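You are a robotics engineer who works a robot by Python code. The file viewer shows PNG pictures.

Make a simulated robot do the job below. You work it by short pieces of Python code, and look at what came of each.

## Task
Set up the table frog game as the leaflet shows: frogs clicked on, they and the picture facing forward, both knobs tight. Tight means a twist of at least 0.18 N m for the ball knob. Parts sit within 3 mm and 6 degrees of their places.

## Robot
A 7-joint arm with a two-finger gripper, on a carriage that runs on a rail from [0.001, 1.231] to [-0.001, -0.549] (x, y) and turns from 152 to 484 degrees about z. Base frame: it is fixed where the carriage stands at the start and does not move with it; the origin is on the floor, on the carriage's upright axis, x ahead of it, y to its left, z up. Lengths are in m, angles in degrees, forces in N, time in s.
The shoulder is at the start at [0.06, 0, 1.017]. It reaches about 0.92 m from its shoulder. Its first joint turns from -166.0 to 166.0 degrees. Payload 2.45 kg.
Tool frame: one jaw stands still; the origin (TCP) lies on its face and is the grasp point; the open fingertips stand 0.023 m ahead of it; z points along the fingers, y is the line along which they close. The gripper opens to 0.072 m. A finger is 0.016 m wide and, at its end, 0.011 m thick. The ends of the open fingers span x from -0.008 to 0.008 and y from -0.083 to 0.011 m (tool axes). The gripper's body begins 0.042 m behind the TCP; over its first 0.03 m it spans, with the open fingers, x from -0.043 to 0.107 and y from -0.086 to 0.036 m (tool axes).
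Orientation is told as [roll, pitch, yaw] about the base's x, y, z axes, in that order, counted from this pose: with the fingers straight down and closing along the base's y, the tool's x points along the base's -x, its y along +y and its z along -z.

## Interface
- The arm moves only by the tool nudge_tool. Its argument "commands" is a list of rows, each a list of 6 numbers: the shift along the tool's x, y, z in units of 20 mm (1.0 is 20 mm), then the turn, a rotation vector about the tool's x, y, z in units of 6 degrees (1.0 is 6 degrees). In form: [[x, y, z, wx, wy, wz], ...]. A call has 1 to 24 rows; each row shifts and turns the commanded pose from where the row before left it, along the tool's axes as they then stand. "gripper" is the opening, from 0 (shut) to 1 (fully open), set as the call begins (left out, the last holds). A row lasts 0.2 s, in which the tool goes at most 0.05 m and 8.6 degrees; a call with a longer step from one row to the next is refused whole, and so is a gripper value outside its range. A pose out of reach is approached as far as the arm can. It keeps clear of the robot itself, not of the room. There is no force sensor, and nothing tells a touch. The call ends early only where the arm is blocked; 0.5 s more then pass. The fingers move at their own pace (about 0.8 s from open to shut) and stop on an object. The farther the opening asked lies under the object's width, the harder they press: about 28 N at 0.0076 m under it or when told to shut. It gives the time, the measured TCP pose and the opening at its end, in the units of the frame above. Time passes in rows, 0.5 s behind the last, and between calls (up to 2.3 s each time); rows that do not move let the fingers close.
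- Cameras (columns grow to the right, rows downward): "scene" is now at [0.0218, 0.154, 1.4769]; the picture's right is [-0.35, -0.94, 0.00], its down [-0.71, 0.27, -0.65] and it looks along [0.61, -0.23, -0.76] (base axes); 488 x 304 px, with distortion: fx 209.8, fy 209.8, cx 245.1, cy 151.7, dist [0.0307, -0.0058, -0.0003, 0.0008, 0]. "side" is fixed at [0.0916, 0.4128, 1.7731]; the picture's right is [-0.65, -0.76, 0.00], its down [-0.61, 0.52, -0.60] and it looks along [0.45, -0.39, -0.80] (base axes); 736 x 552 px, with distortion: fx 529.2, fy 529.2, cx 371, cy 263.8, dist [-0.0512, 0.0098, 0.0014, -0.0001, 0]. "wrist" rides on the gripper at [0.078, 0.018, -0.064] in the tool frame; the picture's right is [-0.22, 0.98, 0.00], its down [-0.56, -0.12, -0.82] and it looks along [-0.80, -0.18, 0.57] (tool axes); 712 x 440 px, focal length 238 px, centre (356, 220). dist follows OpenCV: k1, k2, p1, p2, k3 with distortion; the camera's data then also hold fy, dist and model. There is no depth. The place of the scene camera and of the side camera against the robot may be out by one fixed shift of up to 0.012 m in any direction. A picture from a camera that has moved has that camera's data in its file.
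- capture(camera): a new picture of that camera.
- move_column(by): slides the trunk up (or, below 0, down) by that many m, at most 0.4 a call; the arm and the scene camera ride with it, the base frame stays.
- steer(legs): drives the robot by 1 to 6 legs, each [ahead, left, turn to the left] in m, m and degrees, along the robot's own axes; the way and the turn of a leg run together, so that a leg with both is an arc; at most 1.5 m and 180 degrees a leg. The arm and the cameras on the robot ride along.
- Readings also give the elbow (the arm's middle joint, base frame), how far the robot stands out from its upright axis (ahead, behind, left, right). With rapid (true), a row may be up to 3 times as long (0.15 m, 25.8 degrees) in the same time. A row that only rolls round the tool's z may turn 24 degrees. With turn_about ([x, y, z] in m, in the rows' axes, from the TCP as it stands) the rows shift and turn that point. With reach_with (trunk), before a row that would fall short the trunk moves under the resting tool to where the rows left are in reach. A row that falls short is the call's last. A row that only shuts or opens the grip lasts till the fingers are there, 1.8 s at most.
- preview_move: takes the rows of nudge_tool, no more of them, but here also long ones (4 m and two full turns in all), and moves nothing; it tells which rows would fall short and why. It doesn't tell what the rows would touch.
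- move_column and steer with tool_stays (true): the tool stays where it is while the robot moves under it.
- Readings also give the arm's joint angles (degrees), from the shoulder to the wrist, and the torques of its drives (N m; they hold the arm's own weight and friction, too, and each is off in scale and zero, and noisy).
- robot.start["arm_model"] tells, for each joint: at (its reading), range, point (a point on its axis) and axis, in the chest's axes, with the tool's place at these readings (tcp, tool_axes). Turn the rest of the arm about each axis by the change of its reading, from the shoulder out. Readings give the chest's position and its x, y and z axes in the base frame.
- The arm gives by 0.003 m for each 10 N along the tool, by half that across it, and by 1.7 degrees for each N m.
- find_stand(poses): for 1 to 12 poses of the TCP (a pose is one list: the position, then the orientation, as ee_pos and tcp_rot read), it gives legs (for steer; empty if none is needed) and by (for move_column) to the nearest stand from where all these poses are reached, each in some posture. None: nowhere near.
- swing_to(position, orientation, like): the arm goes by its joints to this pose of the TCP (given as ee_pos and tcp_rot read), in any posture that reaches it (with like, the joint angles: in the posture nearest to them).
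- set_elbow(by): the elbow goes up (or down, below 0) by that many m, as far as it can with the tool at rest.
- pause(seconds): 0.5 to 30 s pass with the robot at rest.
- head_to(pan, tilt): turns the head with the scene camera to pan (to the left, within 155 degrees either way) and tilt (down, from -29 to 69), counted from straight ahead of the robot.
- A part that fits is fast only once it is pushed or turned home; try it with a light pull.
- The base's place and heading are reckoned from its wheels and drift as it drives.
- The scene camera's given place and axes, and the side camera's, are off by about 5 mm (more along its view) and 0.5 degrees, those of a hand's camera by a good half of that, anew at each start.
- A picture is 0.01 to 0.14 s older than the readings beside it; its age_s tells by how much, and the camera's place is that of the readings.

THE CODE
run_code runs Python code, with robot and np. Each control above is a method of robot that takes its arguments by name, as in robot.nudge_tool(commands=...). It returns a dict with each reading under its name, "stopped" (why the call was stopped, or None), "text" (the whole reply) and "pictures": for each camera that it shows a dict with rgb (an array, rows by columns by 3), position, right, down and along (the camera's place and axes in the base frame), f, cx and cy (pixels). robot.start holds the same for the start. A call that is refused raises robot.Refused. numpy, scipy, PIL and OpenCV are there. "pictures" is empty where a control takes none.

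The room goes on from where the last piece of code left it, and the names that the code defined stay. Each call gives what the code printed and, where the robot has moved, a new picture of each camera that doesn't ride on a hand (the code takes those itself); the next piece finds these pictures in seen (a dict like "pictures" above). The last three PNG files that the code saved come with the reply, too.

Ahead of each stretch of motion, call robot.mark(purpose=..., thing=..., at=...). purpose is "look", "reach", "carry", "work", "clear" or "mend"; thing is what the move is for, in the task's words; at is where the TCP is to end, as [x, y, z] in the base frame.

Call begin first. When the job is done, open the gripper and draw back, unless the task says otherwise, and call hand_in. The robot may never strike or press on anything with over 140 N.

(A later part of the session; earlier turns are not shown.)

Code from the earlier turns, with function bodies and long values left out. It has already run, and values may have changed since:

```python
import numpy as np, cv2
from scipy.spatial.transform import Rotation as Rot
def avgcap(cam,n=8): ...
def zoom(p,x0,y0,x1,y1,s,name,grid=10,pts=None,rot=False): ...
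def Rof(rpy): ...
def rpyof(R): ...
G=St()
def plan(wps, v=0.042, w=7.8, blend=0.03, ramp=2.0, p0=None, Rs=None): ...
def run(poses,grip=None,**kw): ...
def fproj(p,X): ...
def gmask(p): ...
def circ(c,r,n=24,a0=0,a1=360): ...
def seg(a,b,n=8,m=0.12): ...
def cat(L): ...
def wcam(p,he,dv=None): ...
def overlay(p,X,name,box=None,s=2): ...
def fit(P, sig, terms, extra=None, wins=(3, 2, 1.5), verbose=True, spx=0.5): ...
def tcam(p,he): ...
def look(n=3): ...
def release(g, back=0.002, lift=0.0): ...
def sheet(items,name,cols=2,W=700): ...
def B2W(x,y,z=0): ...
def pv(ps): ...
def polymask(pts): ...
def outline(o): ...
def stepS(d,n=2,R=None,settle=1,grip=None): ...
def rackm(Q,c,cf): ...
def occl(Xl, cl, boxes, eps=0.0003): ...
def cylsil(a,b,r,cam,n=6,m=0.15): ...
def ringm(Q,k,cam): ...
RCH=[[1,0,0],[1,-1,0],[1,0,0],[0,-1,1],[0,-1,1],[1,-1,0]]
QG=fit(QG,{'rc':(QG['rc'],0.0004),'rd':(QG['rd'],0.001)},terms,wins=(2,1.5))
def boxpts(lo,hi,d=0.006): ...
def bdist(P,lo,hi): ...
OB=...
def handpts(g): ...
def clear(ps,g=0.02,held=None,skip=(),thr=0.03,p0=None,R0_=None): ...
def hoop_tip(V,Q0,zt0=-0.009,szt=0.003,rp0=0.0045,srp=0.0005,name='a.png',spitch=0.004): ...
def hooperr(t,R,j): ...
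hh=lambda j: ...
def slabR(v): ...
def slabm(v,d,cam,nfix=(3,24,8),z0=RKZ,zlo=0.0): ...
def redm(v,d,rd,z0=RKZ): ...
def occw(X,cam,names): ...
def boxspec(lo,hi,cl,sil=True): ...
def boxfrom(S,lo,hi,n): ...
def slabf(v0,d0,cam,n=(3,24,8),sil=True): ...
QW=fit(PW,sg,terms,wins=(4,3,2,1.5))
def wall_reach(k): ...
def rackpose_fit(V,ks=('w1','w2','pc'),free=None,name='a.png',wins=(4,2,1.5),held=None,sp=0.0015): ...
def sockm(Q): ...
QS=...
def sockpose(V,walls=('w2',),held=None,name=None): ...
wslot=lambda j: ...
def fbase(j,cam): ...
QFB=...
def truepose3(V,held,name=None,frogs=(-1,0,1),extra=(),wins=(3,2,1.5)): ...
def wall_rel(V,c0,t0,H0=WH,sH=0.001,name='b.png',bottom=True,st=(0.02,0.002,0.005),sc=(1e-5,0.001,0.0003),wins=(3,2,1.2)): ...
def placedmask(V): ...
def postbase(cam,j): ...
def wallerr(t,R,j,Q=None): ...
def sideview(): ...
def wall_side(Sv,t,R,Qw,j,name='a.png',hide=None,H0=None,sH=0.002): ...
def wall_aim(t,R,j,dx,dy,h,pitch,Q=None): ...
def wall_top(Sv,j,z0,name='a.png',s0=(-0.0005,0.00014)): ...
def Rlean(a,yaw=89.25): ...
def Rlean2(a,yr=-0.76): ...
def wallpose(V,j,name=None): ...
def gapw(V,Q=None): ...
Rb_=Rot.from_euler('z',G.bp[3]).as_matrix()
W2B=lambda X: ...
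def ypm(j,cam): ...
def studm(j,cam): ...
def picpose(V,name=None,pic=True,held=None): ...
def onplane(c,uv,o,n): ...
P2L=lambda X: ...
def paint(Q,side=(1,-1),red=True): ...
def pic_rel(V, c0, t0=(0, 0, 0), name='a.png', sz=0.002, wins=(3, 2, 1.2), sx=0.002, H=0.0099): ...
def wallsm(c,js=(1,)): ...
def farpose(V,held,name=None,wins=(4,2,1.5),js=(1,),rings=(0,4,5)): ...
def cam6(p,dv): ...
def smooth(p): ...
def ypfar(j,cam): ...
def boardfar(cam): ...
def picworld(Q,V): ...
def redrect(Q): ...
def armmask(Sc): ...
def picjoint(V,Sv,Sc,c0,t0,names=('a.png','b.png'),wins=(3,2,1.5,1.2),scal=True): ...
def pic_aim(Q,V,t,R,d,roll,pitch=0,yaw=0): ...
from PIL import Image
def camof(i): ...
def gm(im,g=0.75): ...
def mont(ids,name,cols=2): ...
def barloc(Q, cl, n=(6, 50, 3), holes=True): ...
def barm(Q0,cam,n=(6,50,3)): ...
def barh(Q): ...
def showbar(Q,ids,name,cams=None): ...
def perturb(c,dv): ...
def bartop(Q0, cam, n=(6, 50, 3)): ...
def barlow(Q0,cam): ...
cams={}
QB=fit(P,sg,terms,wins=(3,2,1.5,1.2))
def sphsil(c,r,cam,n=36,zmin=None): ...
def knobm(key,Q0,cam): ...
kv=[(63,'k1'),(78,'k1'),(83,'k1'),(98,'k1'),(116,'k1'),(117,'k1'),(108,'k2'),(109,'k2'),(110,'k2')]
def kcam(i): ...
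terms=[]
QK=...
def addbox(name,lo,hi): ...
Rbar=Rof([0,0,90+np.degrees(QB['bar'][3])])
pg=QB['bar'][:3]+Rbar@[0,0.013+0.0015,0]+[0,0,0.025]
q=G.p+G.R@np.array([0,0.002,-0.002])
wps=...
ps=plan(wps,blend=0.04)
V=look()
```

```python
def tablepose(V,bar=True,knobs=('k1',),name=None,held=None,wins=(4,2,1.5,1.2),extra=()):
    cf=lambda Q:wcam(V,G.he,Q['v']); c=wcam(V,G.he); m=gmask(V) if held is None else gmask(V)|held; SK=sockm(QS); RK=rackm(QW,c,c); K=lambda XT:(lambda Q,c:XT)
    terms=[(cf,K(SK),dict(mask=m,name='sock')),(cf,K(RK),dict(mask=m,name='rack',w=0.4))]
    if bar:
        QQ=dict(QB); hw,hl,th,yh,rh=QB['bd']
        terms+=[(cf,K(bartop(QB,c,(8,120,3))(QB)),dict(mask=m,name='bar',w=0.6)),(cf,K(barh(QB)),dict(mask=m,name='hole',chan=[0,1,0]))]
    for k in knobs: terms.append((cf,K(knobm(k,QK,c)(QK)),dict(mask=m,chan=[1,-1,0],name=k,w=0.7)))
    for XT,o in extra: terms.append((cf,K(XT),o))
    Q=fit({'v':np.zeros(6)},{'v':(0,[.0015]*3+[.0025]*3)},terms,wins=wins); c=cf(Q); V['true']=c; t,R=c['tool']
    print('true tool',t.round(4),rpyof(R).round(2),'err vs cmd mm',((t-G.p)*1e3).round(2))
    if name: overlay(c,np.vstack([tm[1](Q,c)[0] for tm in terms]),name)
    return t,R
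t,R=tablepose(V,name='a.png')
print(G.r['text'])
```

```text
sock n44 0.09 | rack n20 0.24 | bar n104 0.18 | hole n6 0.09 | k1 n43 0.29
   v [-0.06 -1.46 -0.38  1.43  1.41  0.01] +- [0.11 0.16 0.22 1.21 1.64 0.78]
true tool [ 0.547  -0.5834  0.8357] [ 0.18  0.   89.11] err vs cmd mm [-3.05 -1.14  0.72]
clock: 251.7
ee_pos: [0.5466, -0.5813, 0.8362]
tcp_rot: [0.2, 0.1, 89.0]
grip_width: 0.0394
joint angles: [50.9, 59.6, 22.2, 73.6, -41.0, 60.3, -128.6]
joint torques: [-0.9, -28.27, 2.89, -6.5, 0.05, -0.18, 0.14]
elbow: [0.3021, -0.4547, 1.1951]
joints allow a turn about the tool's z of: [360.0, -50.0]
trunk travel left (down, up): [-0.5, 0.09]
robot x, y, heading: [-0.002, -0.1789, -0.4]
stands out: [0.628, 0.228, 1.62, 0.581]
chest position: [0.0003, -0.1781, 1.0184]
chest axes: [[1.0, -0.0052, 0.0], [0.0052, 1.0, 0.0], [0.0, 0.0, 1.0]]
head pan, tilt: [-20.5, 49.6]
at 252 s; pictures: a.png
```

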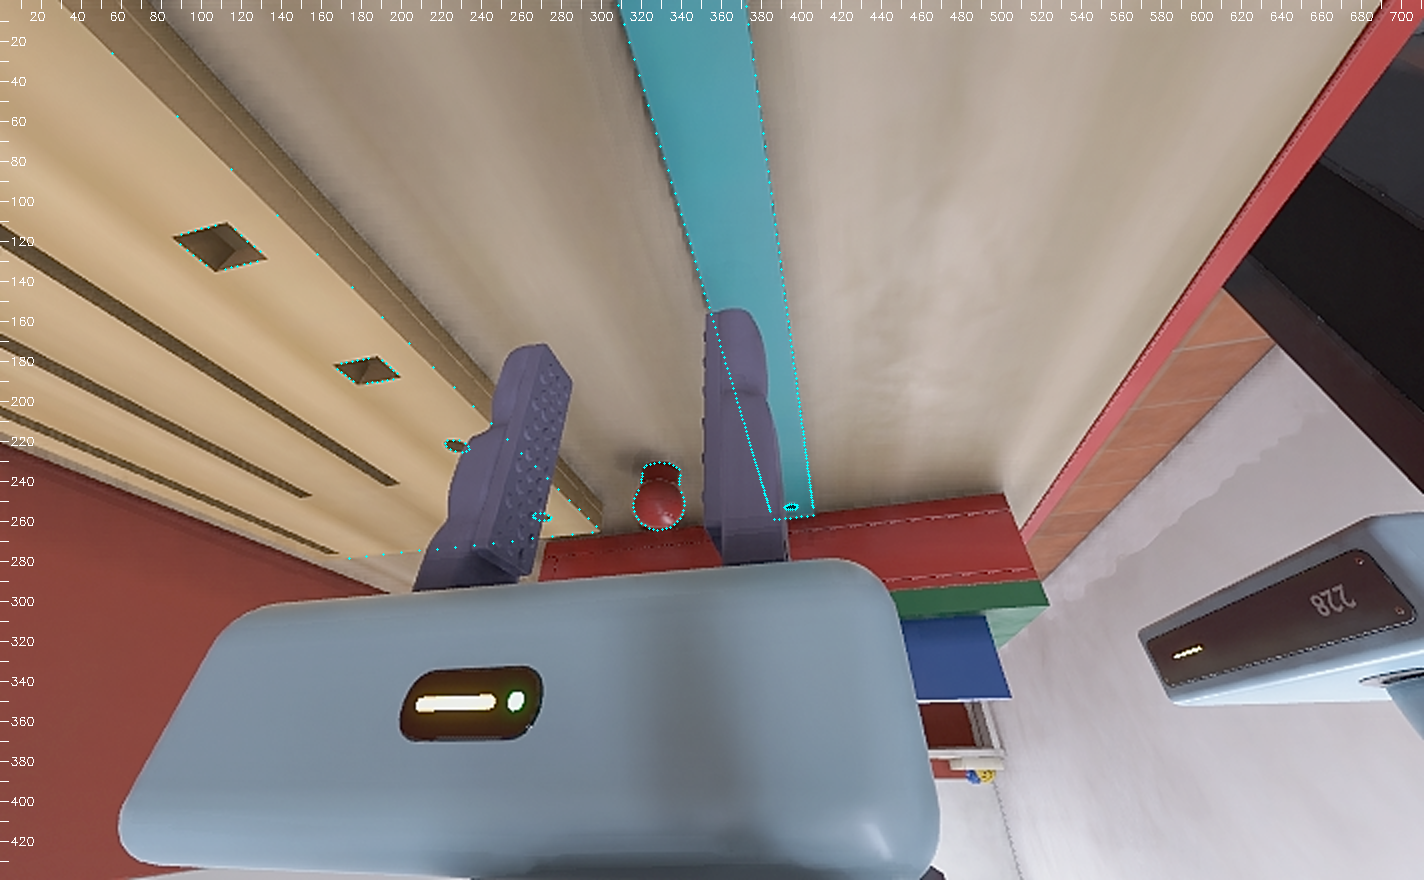

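```python
err=t-G.p; dRe=R@G.R.T
Rc=dRe.T@Rbar; pc_=pg-err
print(pc_,rpyof(Rc))
ps=plan([(pc_+[-0.001,0,0.022],Rc),(pc_,Rc)],v=0.02,blend=0.008,ramp=1.5); clear(ps,0.04,thr=0.025)
r=run(ps)
V=look(); t,R=tablepose(V,name='a.png')
def barin(t,R,b=None):
    b=QB['bar'] if b is None else b; Rb=Rot.from_euler('z',b[3]).as_matrix(); c=R.T@(b[:3]-t); print('bar underside centre in tool mm',(c*1e3).round(2),'axis',(R.T@Rb[:,1]).round(4),'up',(R.T@Rb[:,2]).round(4)); return c,R.T@Rb
barin(t,R);
```

```text
[ 0.52866944 -0.58108845  0.78467985] [-0.18459115 -0.00047312 89.85956307]
clear: fingers-bar 0mm@3
t 253.0 cmd [ 0.5287 -0.5811  0.7847] [-0.2 -0.  89.9] ee [0.5271, -0.58, 0.7878] [-0.4, 0.3, 89.4] d(mm) [-1.6  1.1  3.1] grip 0.0394 stop None
   q [52.2, 62.1, 21.3, 78.6, -40.9, 51.2, -124.9] tau [-0.36, -27.83, 2.36, -5.84, -0.02, -0.23, 0.15] chest z 1.0184
view 131 tool by cam [ 0.5252 -0.5788  0.7872] [-0.48  0.33 89.65] d(mm) [-3.5  2.3  2.5]
sock n45 0.12 | rack n8 0.09 | bar n69 0.10 | hole n0 0.00 | k1 n11 0.25
   v [-0.21 -1.12 -0.25 -0.36  3.2   1.89] +- [0.1  0.23 0.26 1.21 1.5  1.15]
true tool [ 0.5261 -0.5815  0.7864] [-0.2   0.27 89.7 ] err vs cmd mm [-2.53 -0.42  1.72]
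bar underside centre in tool mm [  0.65 -13.9   26.05] axis [-1.     -0.0038 -0.0048] up [ 0.0048 -0.0036 -1.    ]
at 253 s; pictures: scene, side, a.png
```

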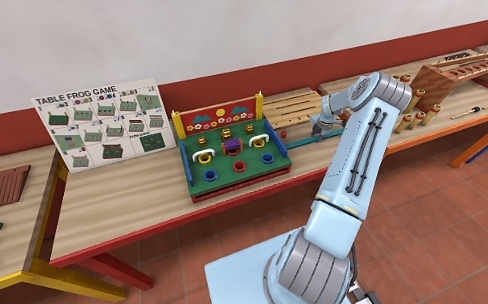

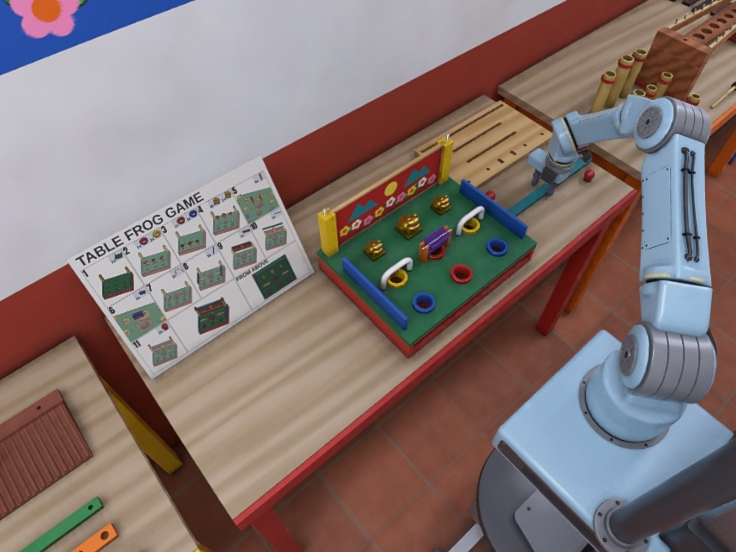

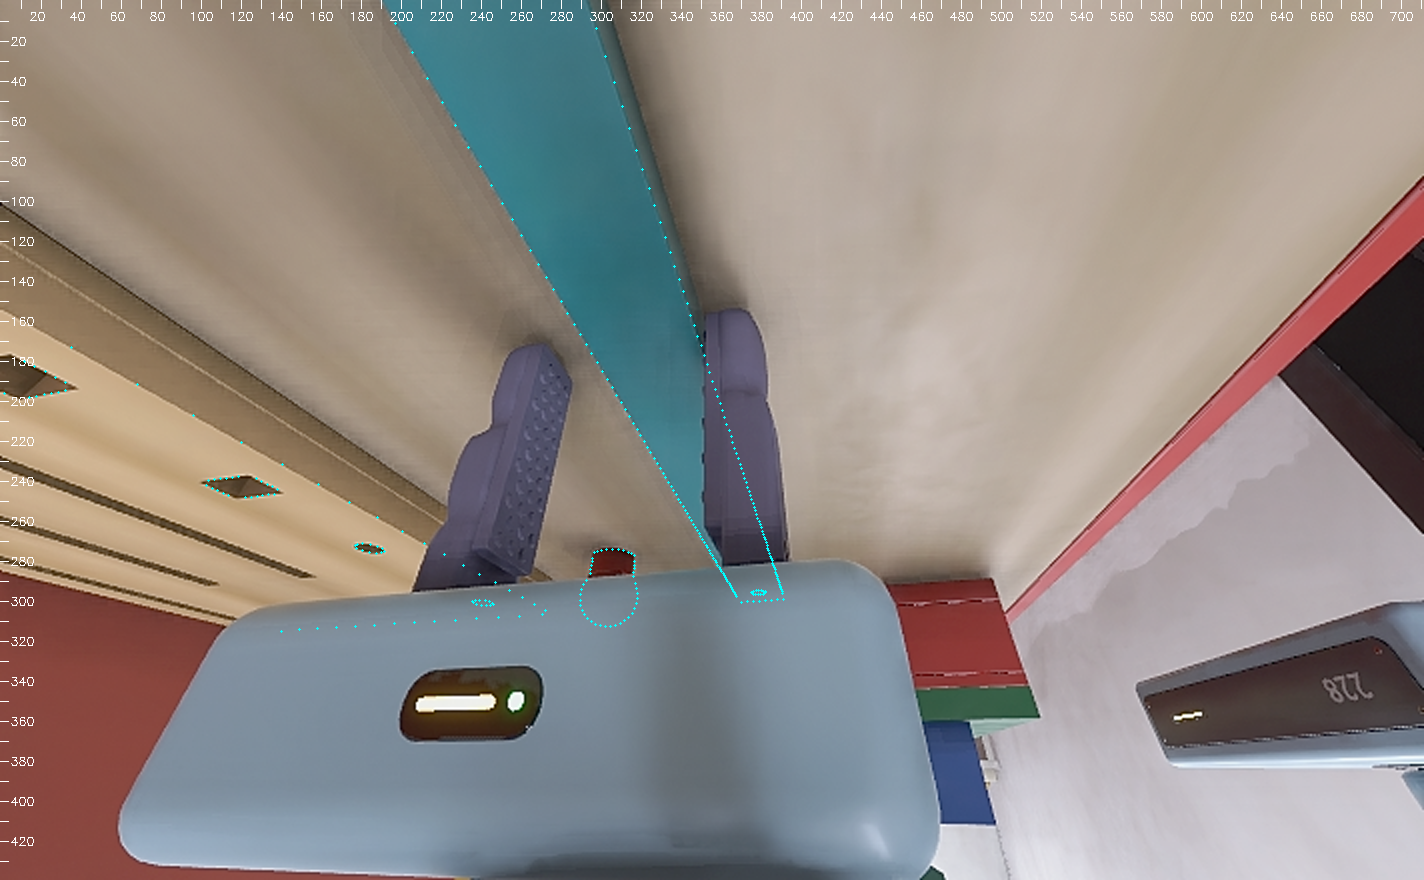

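```python
q=G.p+[0.0004,0,-0.001]
r=run([(q,G.R.copy()),(q,G.R.copy()),(q,G.R.copy())],0.016)
V=look(); t,R=tablepose(V,bar=False,name=None); cB,RB=barin(t,R)
def barheld(V,c0,t0,name=None,sx=0.0002):
    cam=tcam(V,G.he); hw,hl,th,yh,rh=QB['bd']; m=gmask(V)
    def tf(Q,XT): Rr=Rot.from_rotvec(Q['t']).as_matrix()@RBar; return XT[0]@Rr.T+Q['c'],XT[1]@Rr.T
    E=cat([seg([hw,-0.075,th],[hw,0.12,th],80,0.01),seg([-hw,-0.075,th],[-hw,0.01,th],40,0.01)]); L=seg([-hw,-0.075,0],[-hw,-0.012,0],30,0.01)
    terms=[(lambda Q:cam,lambda Q,c:tf(Q,E),dict(mask=m,name='top')),(lambda Q:cam,lambda Q,c:tf(Q,L),dict(mask=m,name='low',chan=[-1,1,0],thr=3,w=0.7))]
    Q=fit({'c':c0,'t':t0},{'c':(c0,[sx,.001,.0005]),'t':(t0,[.01,.004,.01])},terms,wins=(4,2,1.5,1.2),spx=0.3)
    if name: overlay(cam,np.vstack([tm[1](Q,0)[0] for tm in terms]),name)
    return Q
RBar=np.array([[0,-1,0],[-1,0,0],[0,0,-1.]])
print(RB.round(3))
tB=Rot.from_matrix(RB@RBar.T).as_rotvec(); print(tB)
QH=barheld(V,cB+[0,0.0007,0],tB,'a.png')
```

```text
t 253.6 cmd [ 0.5291 -0.5811  0.7837] [-0.2 -0.  89.9] ee [0.5285, -0.5795, 0.7859] [-0.4, 0.3, 89.4] d(mm) [-0.6  1.6  2.2] grip 0.0252 stop None
   q [52.2, 62.3, 21.2, 78.3, -40.9, 51.3, -124.9] tau [-0.83, -28.03, 2.82, -5.98, 0.05, -0.07, 0.13] chest z 1.0184
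view 132 tool by cam [ 0.5267 -0.5798  0.7863] [-0.48  0.39 89.65] d(mm) [-2.4  1.2  2.6]
sock n45 0.10 | rack n11 0.08 | k1 n4 0.06
   v [-0.65 -1.17 -0.38 -1.28  0.42  0.27] +- [0.53 0.36 0.4  1.46 2.09 2.22]
true tool [ 0.5268 -0.5818  0.785 ] [-0.37  0.35 89.61] err vs cmd mm [-2.23 -0.67  1.32]
bar underside centre in tool mm [  0.36 -13.13  24.68] axis [-1.     -0.0021 -0.0061] up [ 0.0061 -0.0064 -1.    ]
[[ 0.002 -1.     0.006]
 [-1.    -0.002 -0.006]
 [ 0.006 -0.006 -1.   ]]
[-0.0063891  -0.00608887  0.00212926]
top n74 0.06 | low n24 0.05
   c [  0.36 -12.81  24.68] +- [0.2  0.08 0.15]
   t [-14.64  -9.33   0.79] +- [3.22 2.9  1.59]
at 254 s; pictures: scene, side, a.png
```

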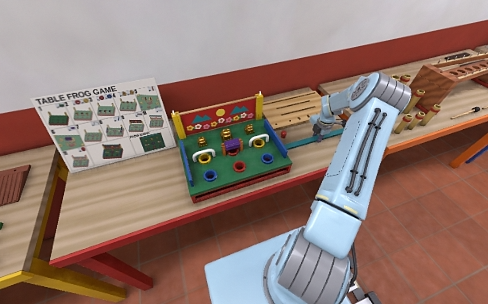

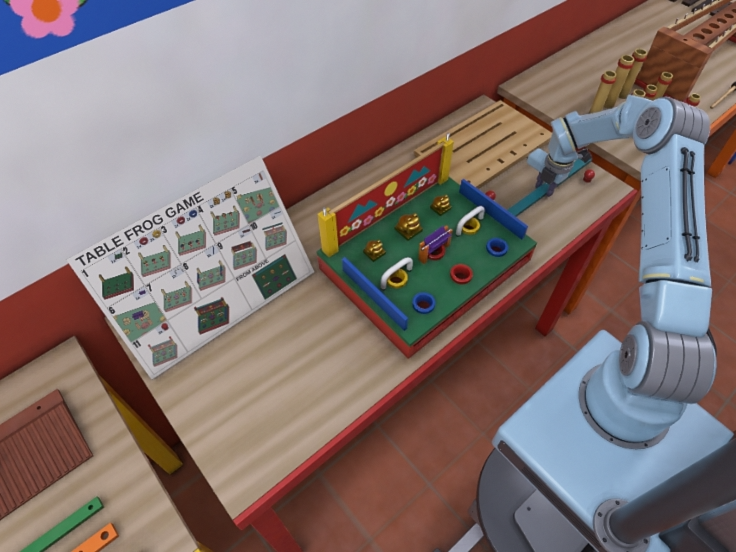

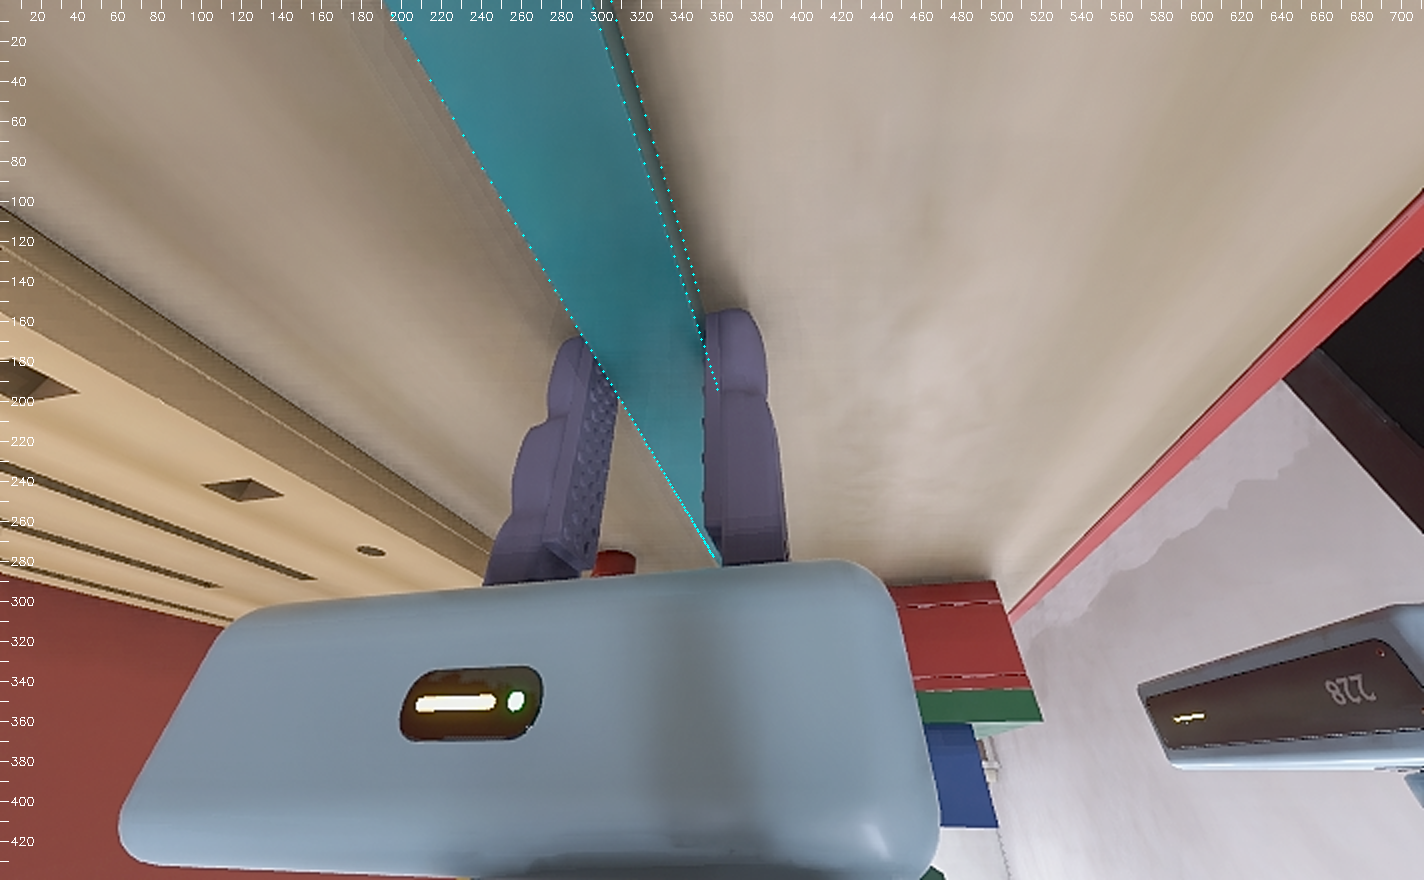

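```python
QH['c'][0]=0.0005; QH['t']=np.array([-0.008,-0.006,0.001])
def bar_tool(c,tv,d,Rw=None):
    # tool pose that puts the underside centre at board point (0.1549,0,0.1465)+d
    Rw=Rb_ if Rw is None else Rw; Rt=Rw@(Rot.from_rotvec(tv).as_matrix()@RBar).T
    return B2W(0.1549+d[0],d[1],0.1465+d[2])-Rt@c,Rt
ph,Rh=bar_tool(QH['c'],QH['t'],[0,0,0.006]); print(ph,rpyof(Rh))
# errors seen at this place with the panel: true-cmd = (0.1,0.7,-1.2) mm, rpy (+0.2,+0.15,-0.3)
Rhc=Rof(rpyof(Rh)-[0.2,0.15,-0.3]); phc=ph-[0.0001,0.0007,-0.0008]
heldB=boxpts([-0.195,-0.026,0.013],[0.196,0,0.025])
OB.pop('bar',None)
p0=G.p.copy()
wps=[(p0+[0,-0.002,0.04],G.R),(np.array([0.533,-0.583,0.945]),G.R),(np.array([0.62,-0.24,1.03]),Rhc),(phc+[-0.004,0,0.02],Rhc),(phc,Rhc)]
ps=plan(wps,blend=0.04,v=0.04); print(len(ps)); clear(ps,0.026,held=heldB,thr=0.03); pv(ps)
print(np.round([p for p,_ in ps],3))
```

```text
[ 0.69134177 -0.16972077  1.0072775 ] [-0.45819978  0.34400014 89.96236744]
19
clear: held-studL 6mm@18, held-studR 7mm@18, held-board 15mm@0, held-leaflet 21mm@18, held-knob2 24mm@0, held-ypL 27mm@18, held-picture 27mm@18, held-ypR 28mm@18, held-wallR 29mm@4
every row is in reach
[[ 0.529 -0.582  0.794]
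 [ 0.529 -0.583  0.82 ]
 [ 0.53  -0.583  0.856]
 [ 0.531 -0.583  0.894]
 [ 0.534 -0.579  0.929]
 [ 0.539 -0.558  0.95 ]
 [ 0.548 -0.523  0.96 ]
 [ 0.557 -0.486  0.969]
 [ 0.567 -0.45   0.978]
 [ 0.576 -0.414  0.987]
 [ 0.585 -0.378  0.996]
 [ 0.594 -0.342  1.005]
 [ 0.603 -0.306  1.014]
 [ 0.613 -0.27   1.022]
 [ 0.628 -0.237  1.028]
 [ 0.651 -0.208  1.029]
 [ 0.675 -0.183  1.027]
 [ 0.689 -0.17   1.018]
 [ 0.691 -0.17   1.008]]
at 254 s; pictures: scene, side
```

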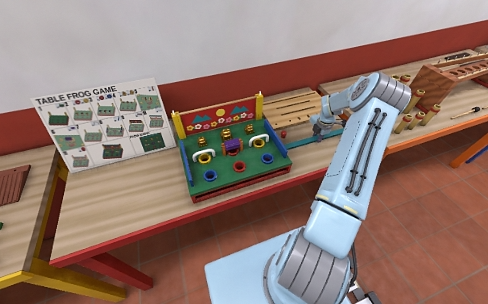

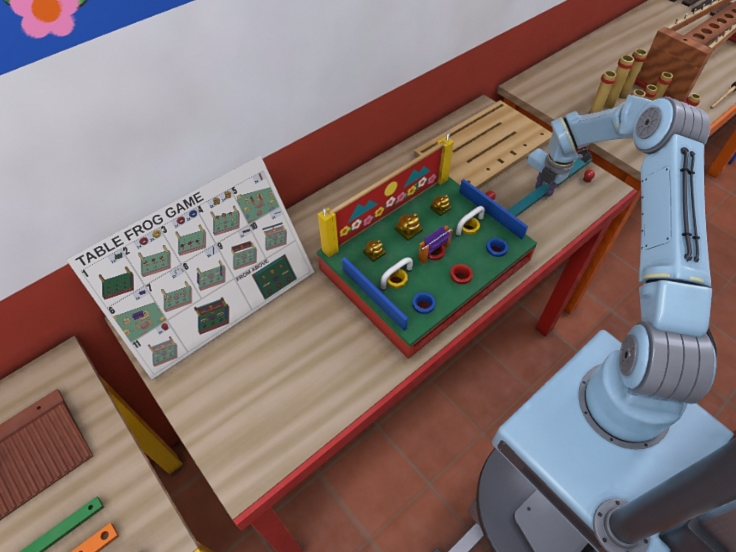

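```python
robot.mark(purpose='carry',thing='teal bar',at=(ph-[0,0,0.027]).tolist())
wps=[(p0+[0,-0.002,0.04],G.R),(np.array([0.533,-0.583,0.945]),G.R),(np.array([0.62,-0.24,1.03]),Rhc),(phc+[-0.004,-0.001,0.02],Rhc),(phc+[0,0,0.003],Rhc)]
ps=plan(wps,blend=0.04,v=0.038,ramp=2.5)
r=run(ps)
V=look(); Sv=smooth(sideview()); Sc=smooth(avgcap('scene',24))
QH2=barheld(V,QH['c'],QH['t'],'w.png')
zoom(gm(Sv['rgb']),300,100,480,270,7,'a.png');
```

```text
t 258.1 cmd [ 0.6912 -0.1704  1.0111] [-0.7  0.2 90.3] ee [0.6912, -0.1697, 1.0114] [-0.8, 0.5, 89.9] d(mm) [-0.   0.7  0.3] grip 0.0252 stop None
   q [12.3, 47.3, 27.3, 66.7, -45.6, 83.0, -99.6] tau [-0.12, -27.01, 2.56, -7.54, 0.02, -0.28, 0.15] chest z 1.0169
view 133 tool by cam [ 0.6896 -0.1693  1.013 ] [-0.99  0.61 90.02] d(mm) [-1.7  1.1  1.9]
top n62 0.05 | low n24 0.03
   c [  0.5  -12.72  24.63] +- [0.2  0.09 0.16]
   t [-5.56 -6.89  2.12] +- [3.47 3.09 1.69]
at 258 s; pictures: scene, side, w.png, a.png
```

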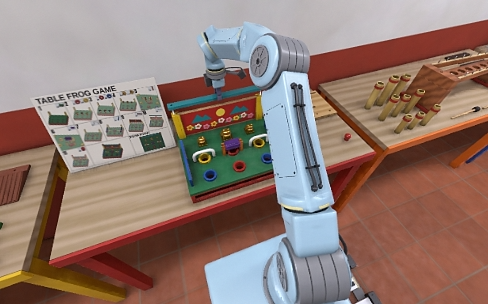

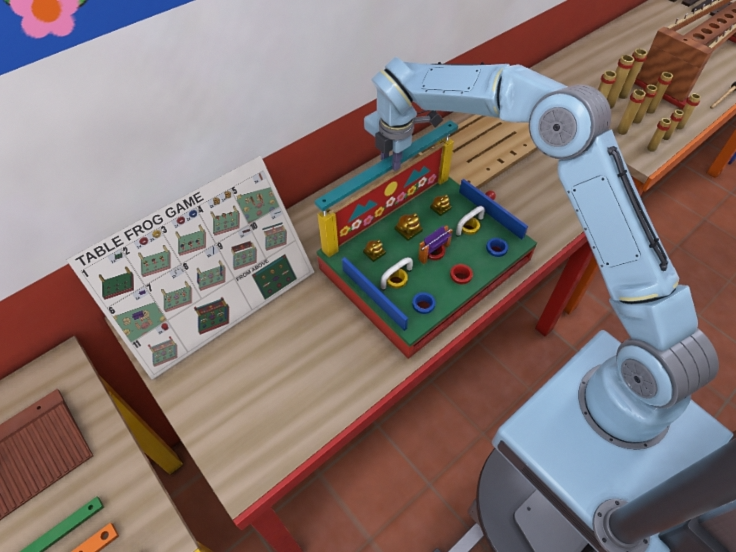

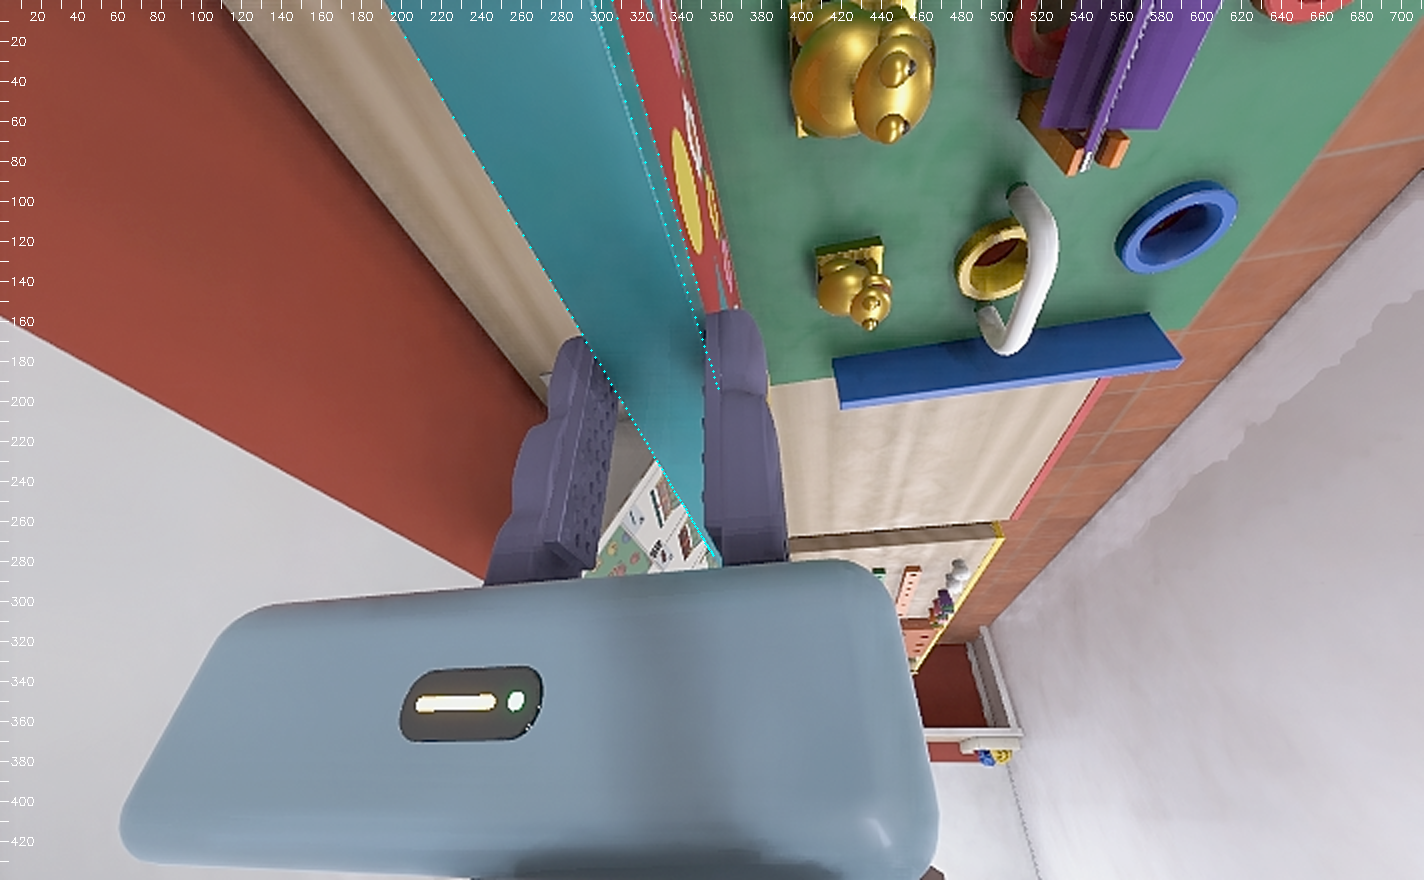

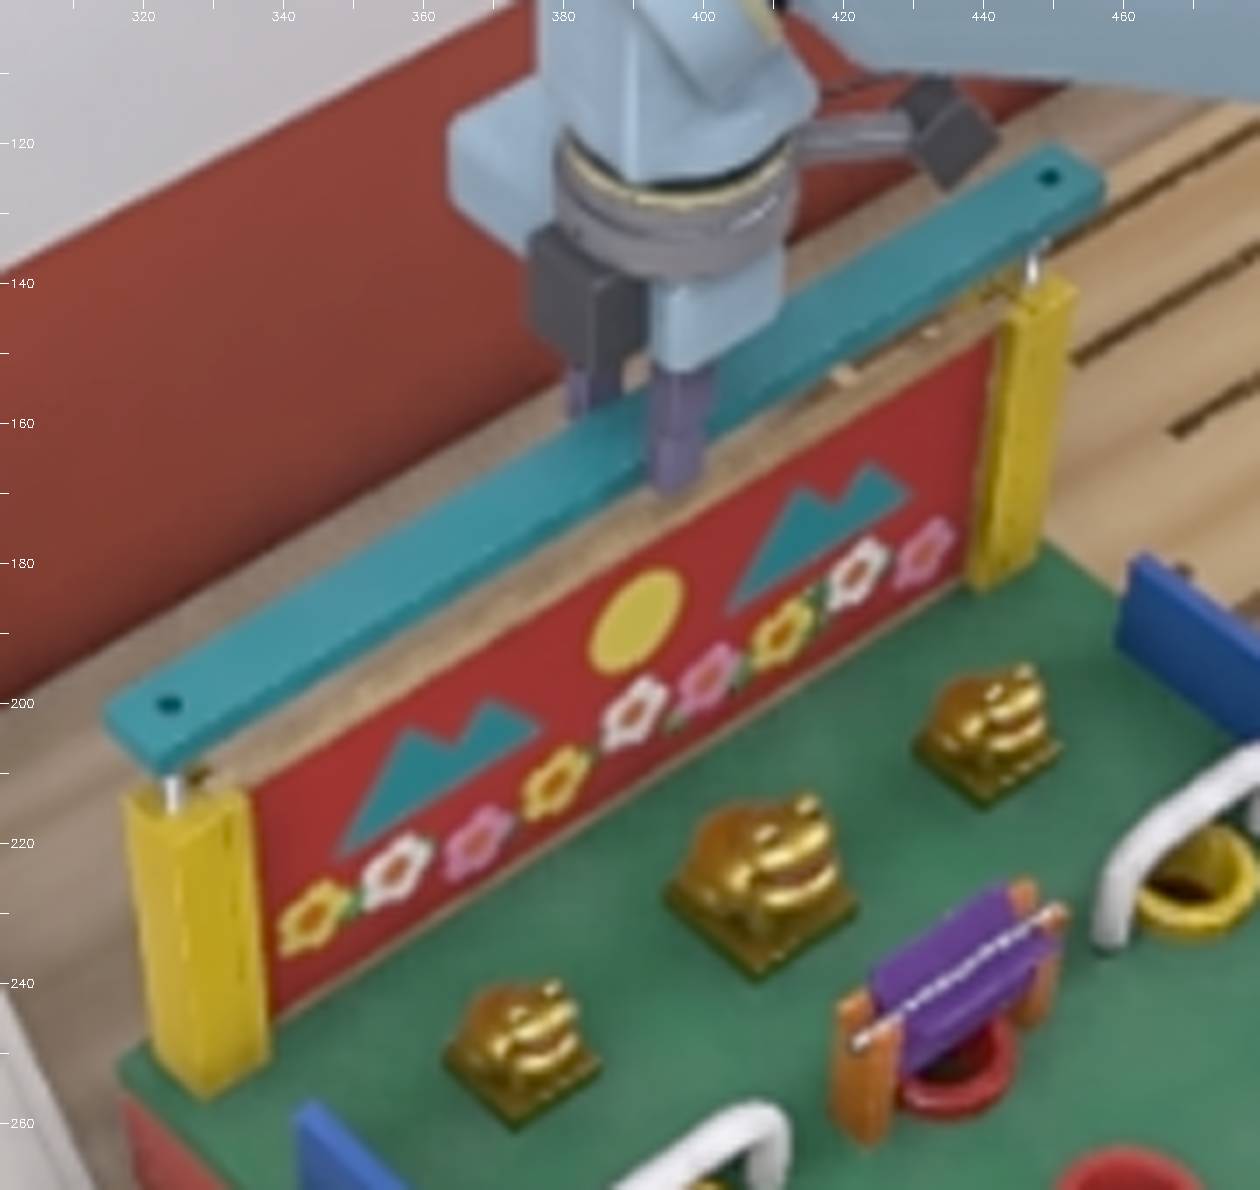

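```python
barmask=polymask([[100,0],[350,0],[385,160],[385,290],[250,290]])
def barworld(Q,V):
    t,R=wcam(V,G.he,Q['v'])['tool']; return t+R@Q['c'],R@Rot.from_rotvec(Q['t']).as_matrix()@RBar
def barjoint(V,Sv,Sc,c0,t0,names=('a.png','b.png'),wins=(3,2,1.5,1.2),sx=0.0004,studs=True):
    cam=tcam(V,G.he); hw,hl,th,yh,rh=QB['bd']; P={'v':np.zeros(6),'c':np.array(c0),'t':np.array(t0),'sd':G.sd6,'sc':G.sc6*[1,1,1,1,1,1]}
    def tf(Q,XT): Rr=Rot.from_rotvec(Q['t']).as_matrix()@RBar; return XT[0]@Rr.T+Q['c'],XT[1]@Rr.T
    def tw(Q,XT): o,Rr=barworld(Q,V); return XT[0]@Rr.T+o,XT[1]@Rr.T
    m=gmask(V); K=lambda XT:(lambda Q,c:XT)
    E=cat([seg([hw,-0.075,th],[hw,0.12,th],80,0.01),seg([-hw,-0.075,th],[-hw,0.01,th],40,0.01)]); L=seg([-hw,-0.075,0],[-hw,-0.012,0],30,0.01)
    terms=[(lambda Q:cam,lambda Q,c:tf(Q,E),dict(mask=m,name='top')),(lambda Q:cam,lambda Q,c:tf(Q,L),dict(mask=m,name='low',chan=[-1,1,0],thr=3,w=0.7))]
    c=wcam(V,G.he); m0=m|barmask; cf=lambda Q:wcam(V,G.he,Q['v']); n0=len(terms)
    terms+=[(cf,K(wallsm(c,(1,))),dict(mask=m0,name='wall',w=0.5))]+[(cf,K(ringm(QG,k,c)),dict(mask=m0|placedmask(V),chan=RCH[k],name='r%d'%k,w=0.7)) for k in(0,4)]+[(cf,K(fbase(1,c)(QFB)),dict(mask=m0,chan=[0,0.3,1],name='frog'))]
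    terms.append((cf,K(outline(G.o)),dict(chan=[-1,1,0],mask=m0|placedmask(V),name='outl',w=0.5)))
    o,Rr=barworld(P,V); views=[]
    for key,S in(('sd',Sv),('sc',Sc)):
        cs=(lambda key,S:lambda Q:cam6(S,Q[key]))(key,S); cc=cs(P); am_=armmask(S) if key=='sc' else None; n0=len(terms); cl=(cc['position']-o)@Rr
        BX=boxfrom(boxspec([-hw,-hl,0],[hw,hl,th],cl),[-hw,-hl,0],[hw,hl,th],(6,50,3)); f=(BX[0][:,1]>0.03)|(BX[0][:,1]<-0.085); BX=(BX[0][f],BX[1][f])
        terms.append((cs,(lambda BX:lambda Q,c:tw(Q,BX))(BX),dict(chan=[-1,0.3,0.7],mask=am_,name=key+'bar',w=1.2)))
        if key=='sd':
            HL=cat([circ([0,k*yh,th],rh,12) for k in(1,-1)]); terms.append((cs,lambda Q,c:tw(Q,HL),dict(chan=[0,1,0],name='holes',w=1.2)))
            if studs:
                ST=cat(sum([cylsil(B2W(0.1548,j*0.1801,0.127),B2W(0.1548,j*0.1801,0.142),0.003,cc['position'],6,0.05) for j in(1,-1)],[])); f=occl((ST[0]-o)@Rr,cl,[([-hw-.002,-hl-.002,-.002],[hw+.002,hl+.002,th])])
                if f.any(): terms.append((cs,K((ST[0][f],ST[1][f])),dict(chan=[0,0,1],name='studs',w=1.0)))
        YP=cat([ypfar(1,cc),ypfar(-1,cc)]); pb=(YP[0]-B2W(0.155,0,0))@Rb_; f=occl(pb,(cc['position']-B2W(0.155,0,0))@Rb_,[([-.008,-.172,-.002],[.008,.172,.126])])&occl((YP[0]-o)@Rr,cl,[([-hw-.003,-hl-.003,-.003],[hw+.003,hl+.003,th])])
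        terms.append((cs,K((YP[0][f],YP[1][f])),dict(chan=[0.3,0.3,-1],mask=am_,name=key+'yp',w=1.5)))
        terms.append((cs,K(wallsm(cc,(1,-1))),dict(mask=am_,name=key+'wall',chan=[0,-1,1],w=0.8)))
        for k in(3,4,5): terms.append((cs,K(ringm(QG,k,cc)),dict(mask=am_,chan=RCH[k],name='',w=0.8)))
        views.append((cs,terms[n0:]))
    sg={'v':(0,[.0015]*3+[.0025]*3),'c':(c0,[sx,0.0003,0.001]),'t':(t0,[0.01,0.005,0.004]),'sd':(0,[.001]*3+[.0015]*3),'sc':(0,[.008]*3+[.008]*3)}
    Q=fit(P,sg,terms,wins=wins,spx=0.35); G.sc6=Q['sc']; G.sd6=Q['sd']
    if names:
        for nm,(cs,tt) in zip(names,views): overlay(cs(Q),np.vstack([t_[1](Q,0)[0] for t_ in tt]),nm,'auto')
    t,R=cf(Q)['tool']; print('true tool',t.round(4),rpyof(R).round(2),'err vs cmd mm',((t-G.p)*1e3).round(2))
    o,Rr=barworld(Q,V); e=np.array([W2B(o+Rr@[0,k*yh,0])-[0.1548,k*0.1801,0.1465] for k in(1,-1)])
    print('left/right hole (underside) vs stud tip mm',(e*1e3).round(2).tolist(),'tilt deg',Rot.from_matrix(Rb_.T@Rr).as_euler('xyz',degrees=True).round(2))
    return Q,t,R,e
G.sc6=np.array([-10.2,2.37,1.1,7,-7,8])*1e-3
Qj,t,R,e=barjoint(V,Sv,Sc,QH2['c'],QH2['t'])
```

```text
top n62 0.06 | low n24 0.06 | wall n53 0.28 | r0 n15 0.11 | r4 n30 0.15 | frog n22 0.18 | outl n3 0.03 | sdbar n86 0.09 | holes n24 0.17 | studs n10 0.49 | sdyp n55 0.32 | sdwall n111 0.22 |  n30 0.28 |  n30 0.21 |  n30 0.21 | scbar n69 0.08 | scyp n21 0.25 | scwall n56 0.18 |  n16 0.03 |  n30 0.11 |  n30 0.11
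   v [ 0.63 -0.37 -0.88  0.5   2.36 -0.98] +- [0.26 0.28 0.3  1.34 1.13 0.85]
   c [  0.93 -12.69  24.61] +- [0.29 0.08 0.14]
   t [-6.29 -6.87  1.62] +- [3.72 1.94 1.13]
   sd [-0.63  0.1  -0.03  1.63 -0.05 -0.61] +- [0.28 0.27 0.46 0.93 1.13 0.6 ]
   sc [-10.25   2.67   1.33   9.45  -9.55  11.12] +- [0.78 0.2  0.72 2.37 3.65 2.04]
true tool [ 0.6907 -0.1706  1.011 ] [-0.71  0.46 89.97] err vs cmd mm [-0.52 -0.21 -0.1 ]
left/right hole (underside) vs stud tip mm [[-0.44, -1.39, 9.64], [-0.62, -1.39, 10.02]] tilt deg [-0.06 -0.35 -0.03]
at 258 s; pictures: a.png, b.png
```

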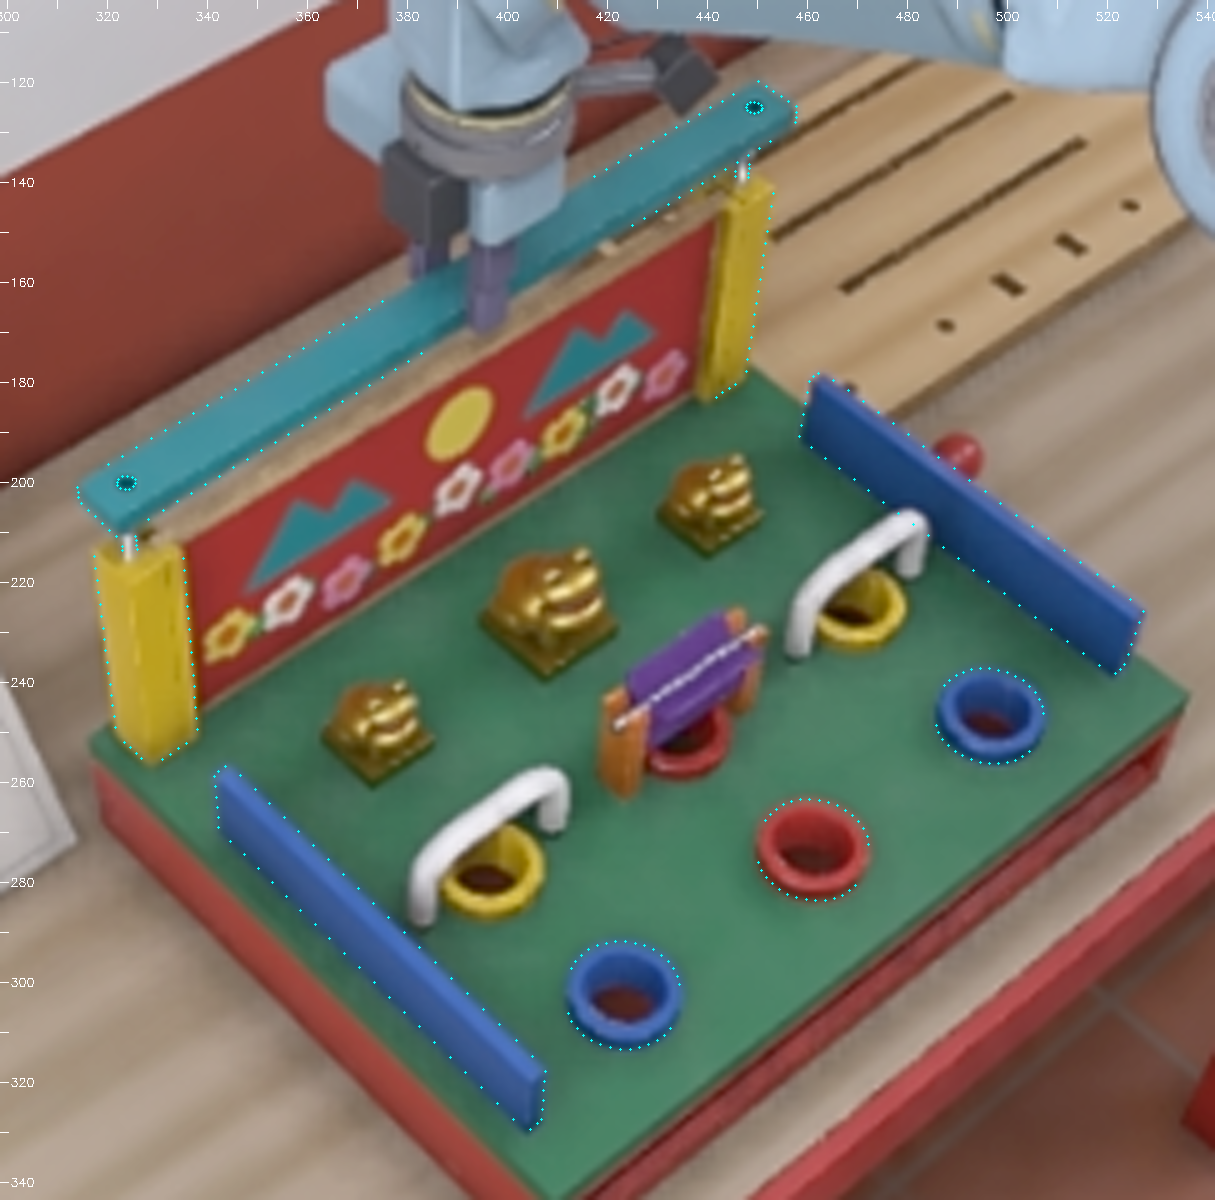

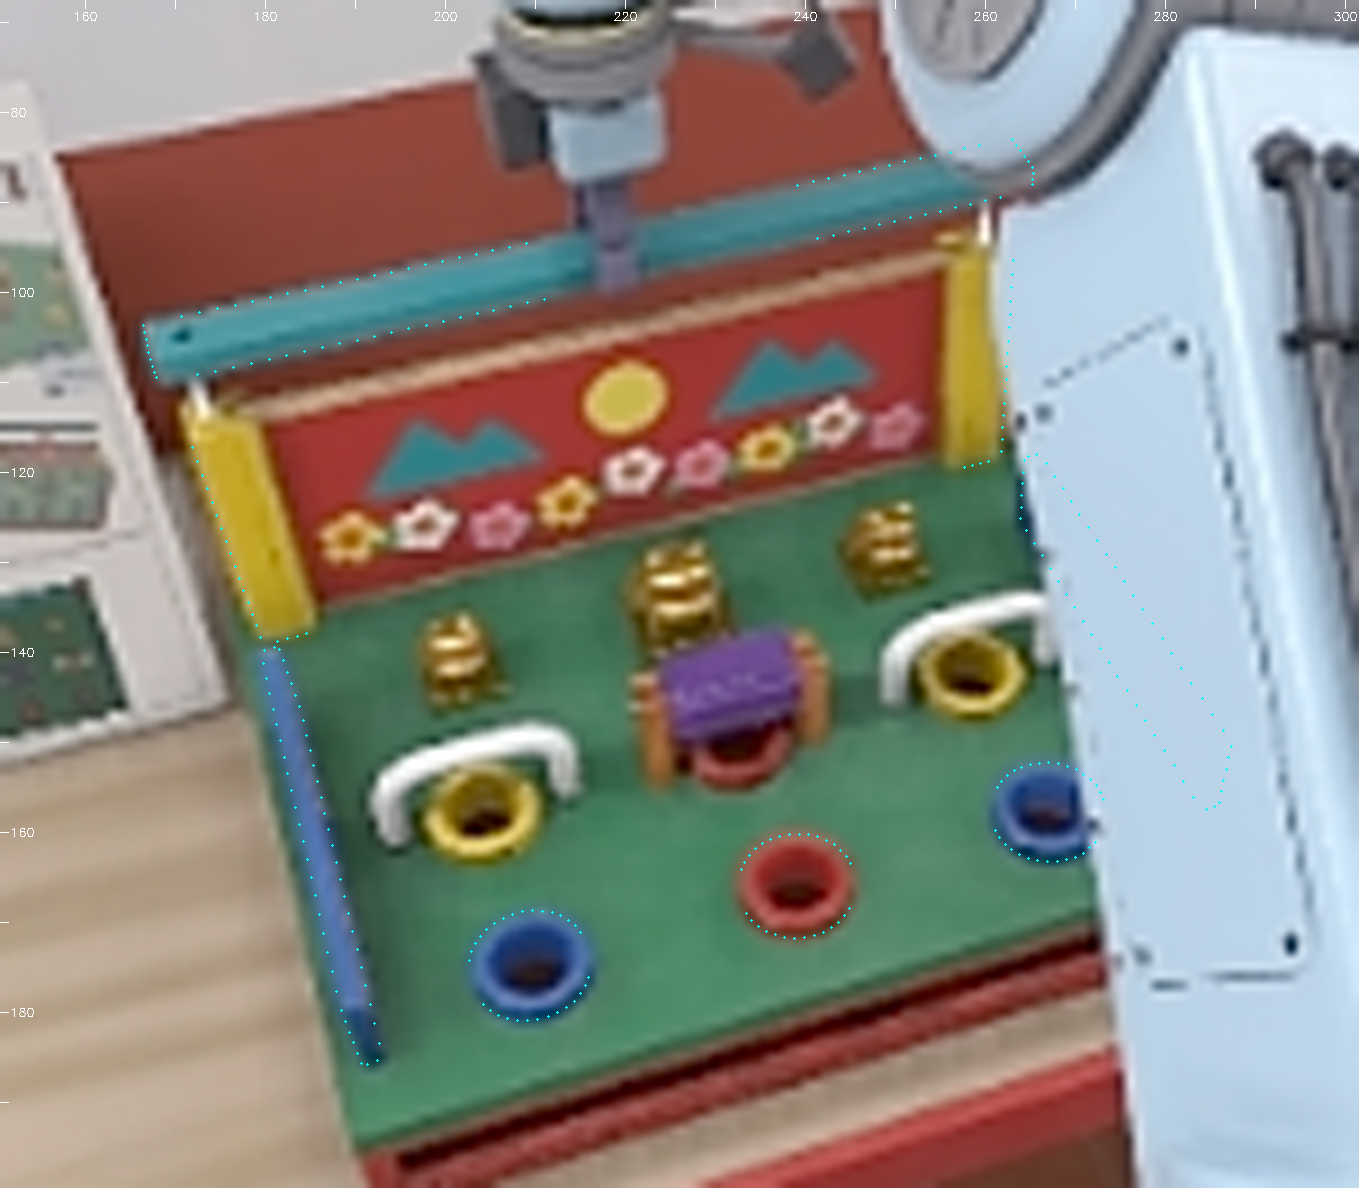

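```python
r=stepS([0.0005,0.0012,-0.008],n=3,settle=0)
V=look(); Sv=smooth(sideview()); Sc=smooth(avgcap('scene',24)); Qj,t,R,e=barjoint(V,Sv,Sc,QH2['c']+[0.0002,0,0],Qj['t'],names=None,wins=(2,1.5,1.2))
```

```text
t 259.0 cmd [ 0.6917 -0.1692  1.0031] [-0.7  0.2 90.3] ee [0.6922, -0.1697, 1.0027] [-0.7, 0.4, 89.9] d(mm) [ 0.5 -0.5 -0.4] grip 0.0252 stop None
   q [12.3, 47.8, 27.3, 67.3, -45.4, 81.7, -98.8] tau [-0.22, -27.0, 2.89, -7.94, -0.04, -0.21, 0.14] chest z 1.0169
view 134 tool by cam [ 0.6908 -0.1688  1.0032] [-0.81  0.52 90.09] d(mm) [-1.   0.5  0.2]
top n70 0.07 | low n24 0.16 | wall n54 0.15 | r0 n15 0.15 | r4 n26 0.13 | frog n22 0.16 | outl n3 0.13 | sdbar n85 0.04 | holes n21 0.18 | studs n2 0.55 | sdyp n56 0.35 | sdwall n111 0.21 |  n30 0.27 |  n30 0.20 |  n30 0.23 | scbar n70 0.07 | scyp n20 0.37 | scwall n56 0.16 |  n16 0.03 |  n30 0.12 |  n30 0.08
   v [ 0.53 -0.01 -0.73 -0.33  1.51 -0.89] +- [0.25 0.27 0.3  1.34 1.13 0.84]
   c [  1.02 -12.79  24.82] +- [0.29 0.08 0.14]
   t [-15.22  -5.69   2.78] +- [3.56 1.93 1.13]
   sd [-0.59  0.09  0.03  1.46 -0.62 -0.65] +- [0.28 0.28 0.46 0.93 1.15 0.6 ]
   sc [-9.82  2.69  0.93  9.76 -9.4  11.27] +- [0.79 0.22 0.73 2.43 3.57 2.12]
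true tool [ 0.6915 -0.1697  1.0023] [-0.65  0.42 90.  ] err vs cmd mm [-0.2  -0.51 -0.8 ]
left/right hole (underside) vs stud tip mm [[0.58, -0.55, 0.6], [0.15, -0.55, 1.21]] tilt deg [-0.1   0.22 -0.07]
at 259 s; pictures: scene, side
```

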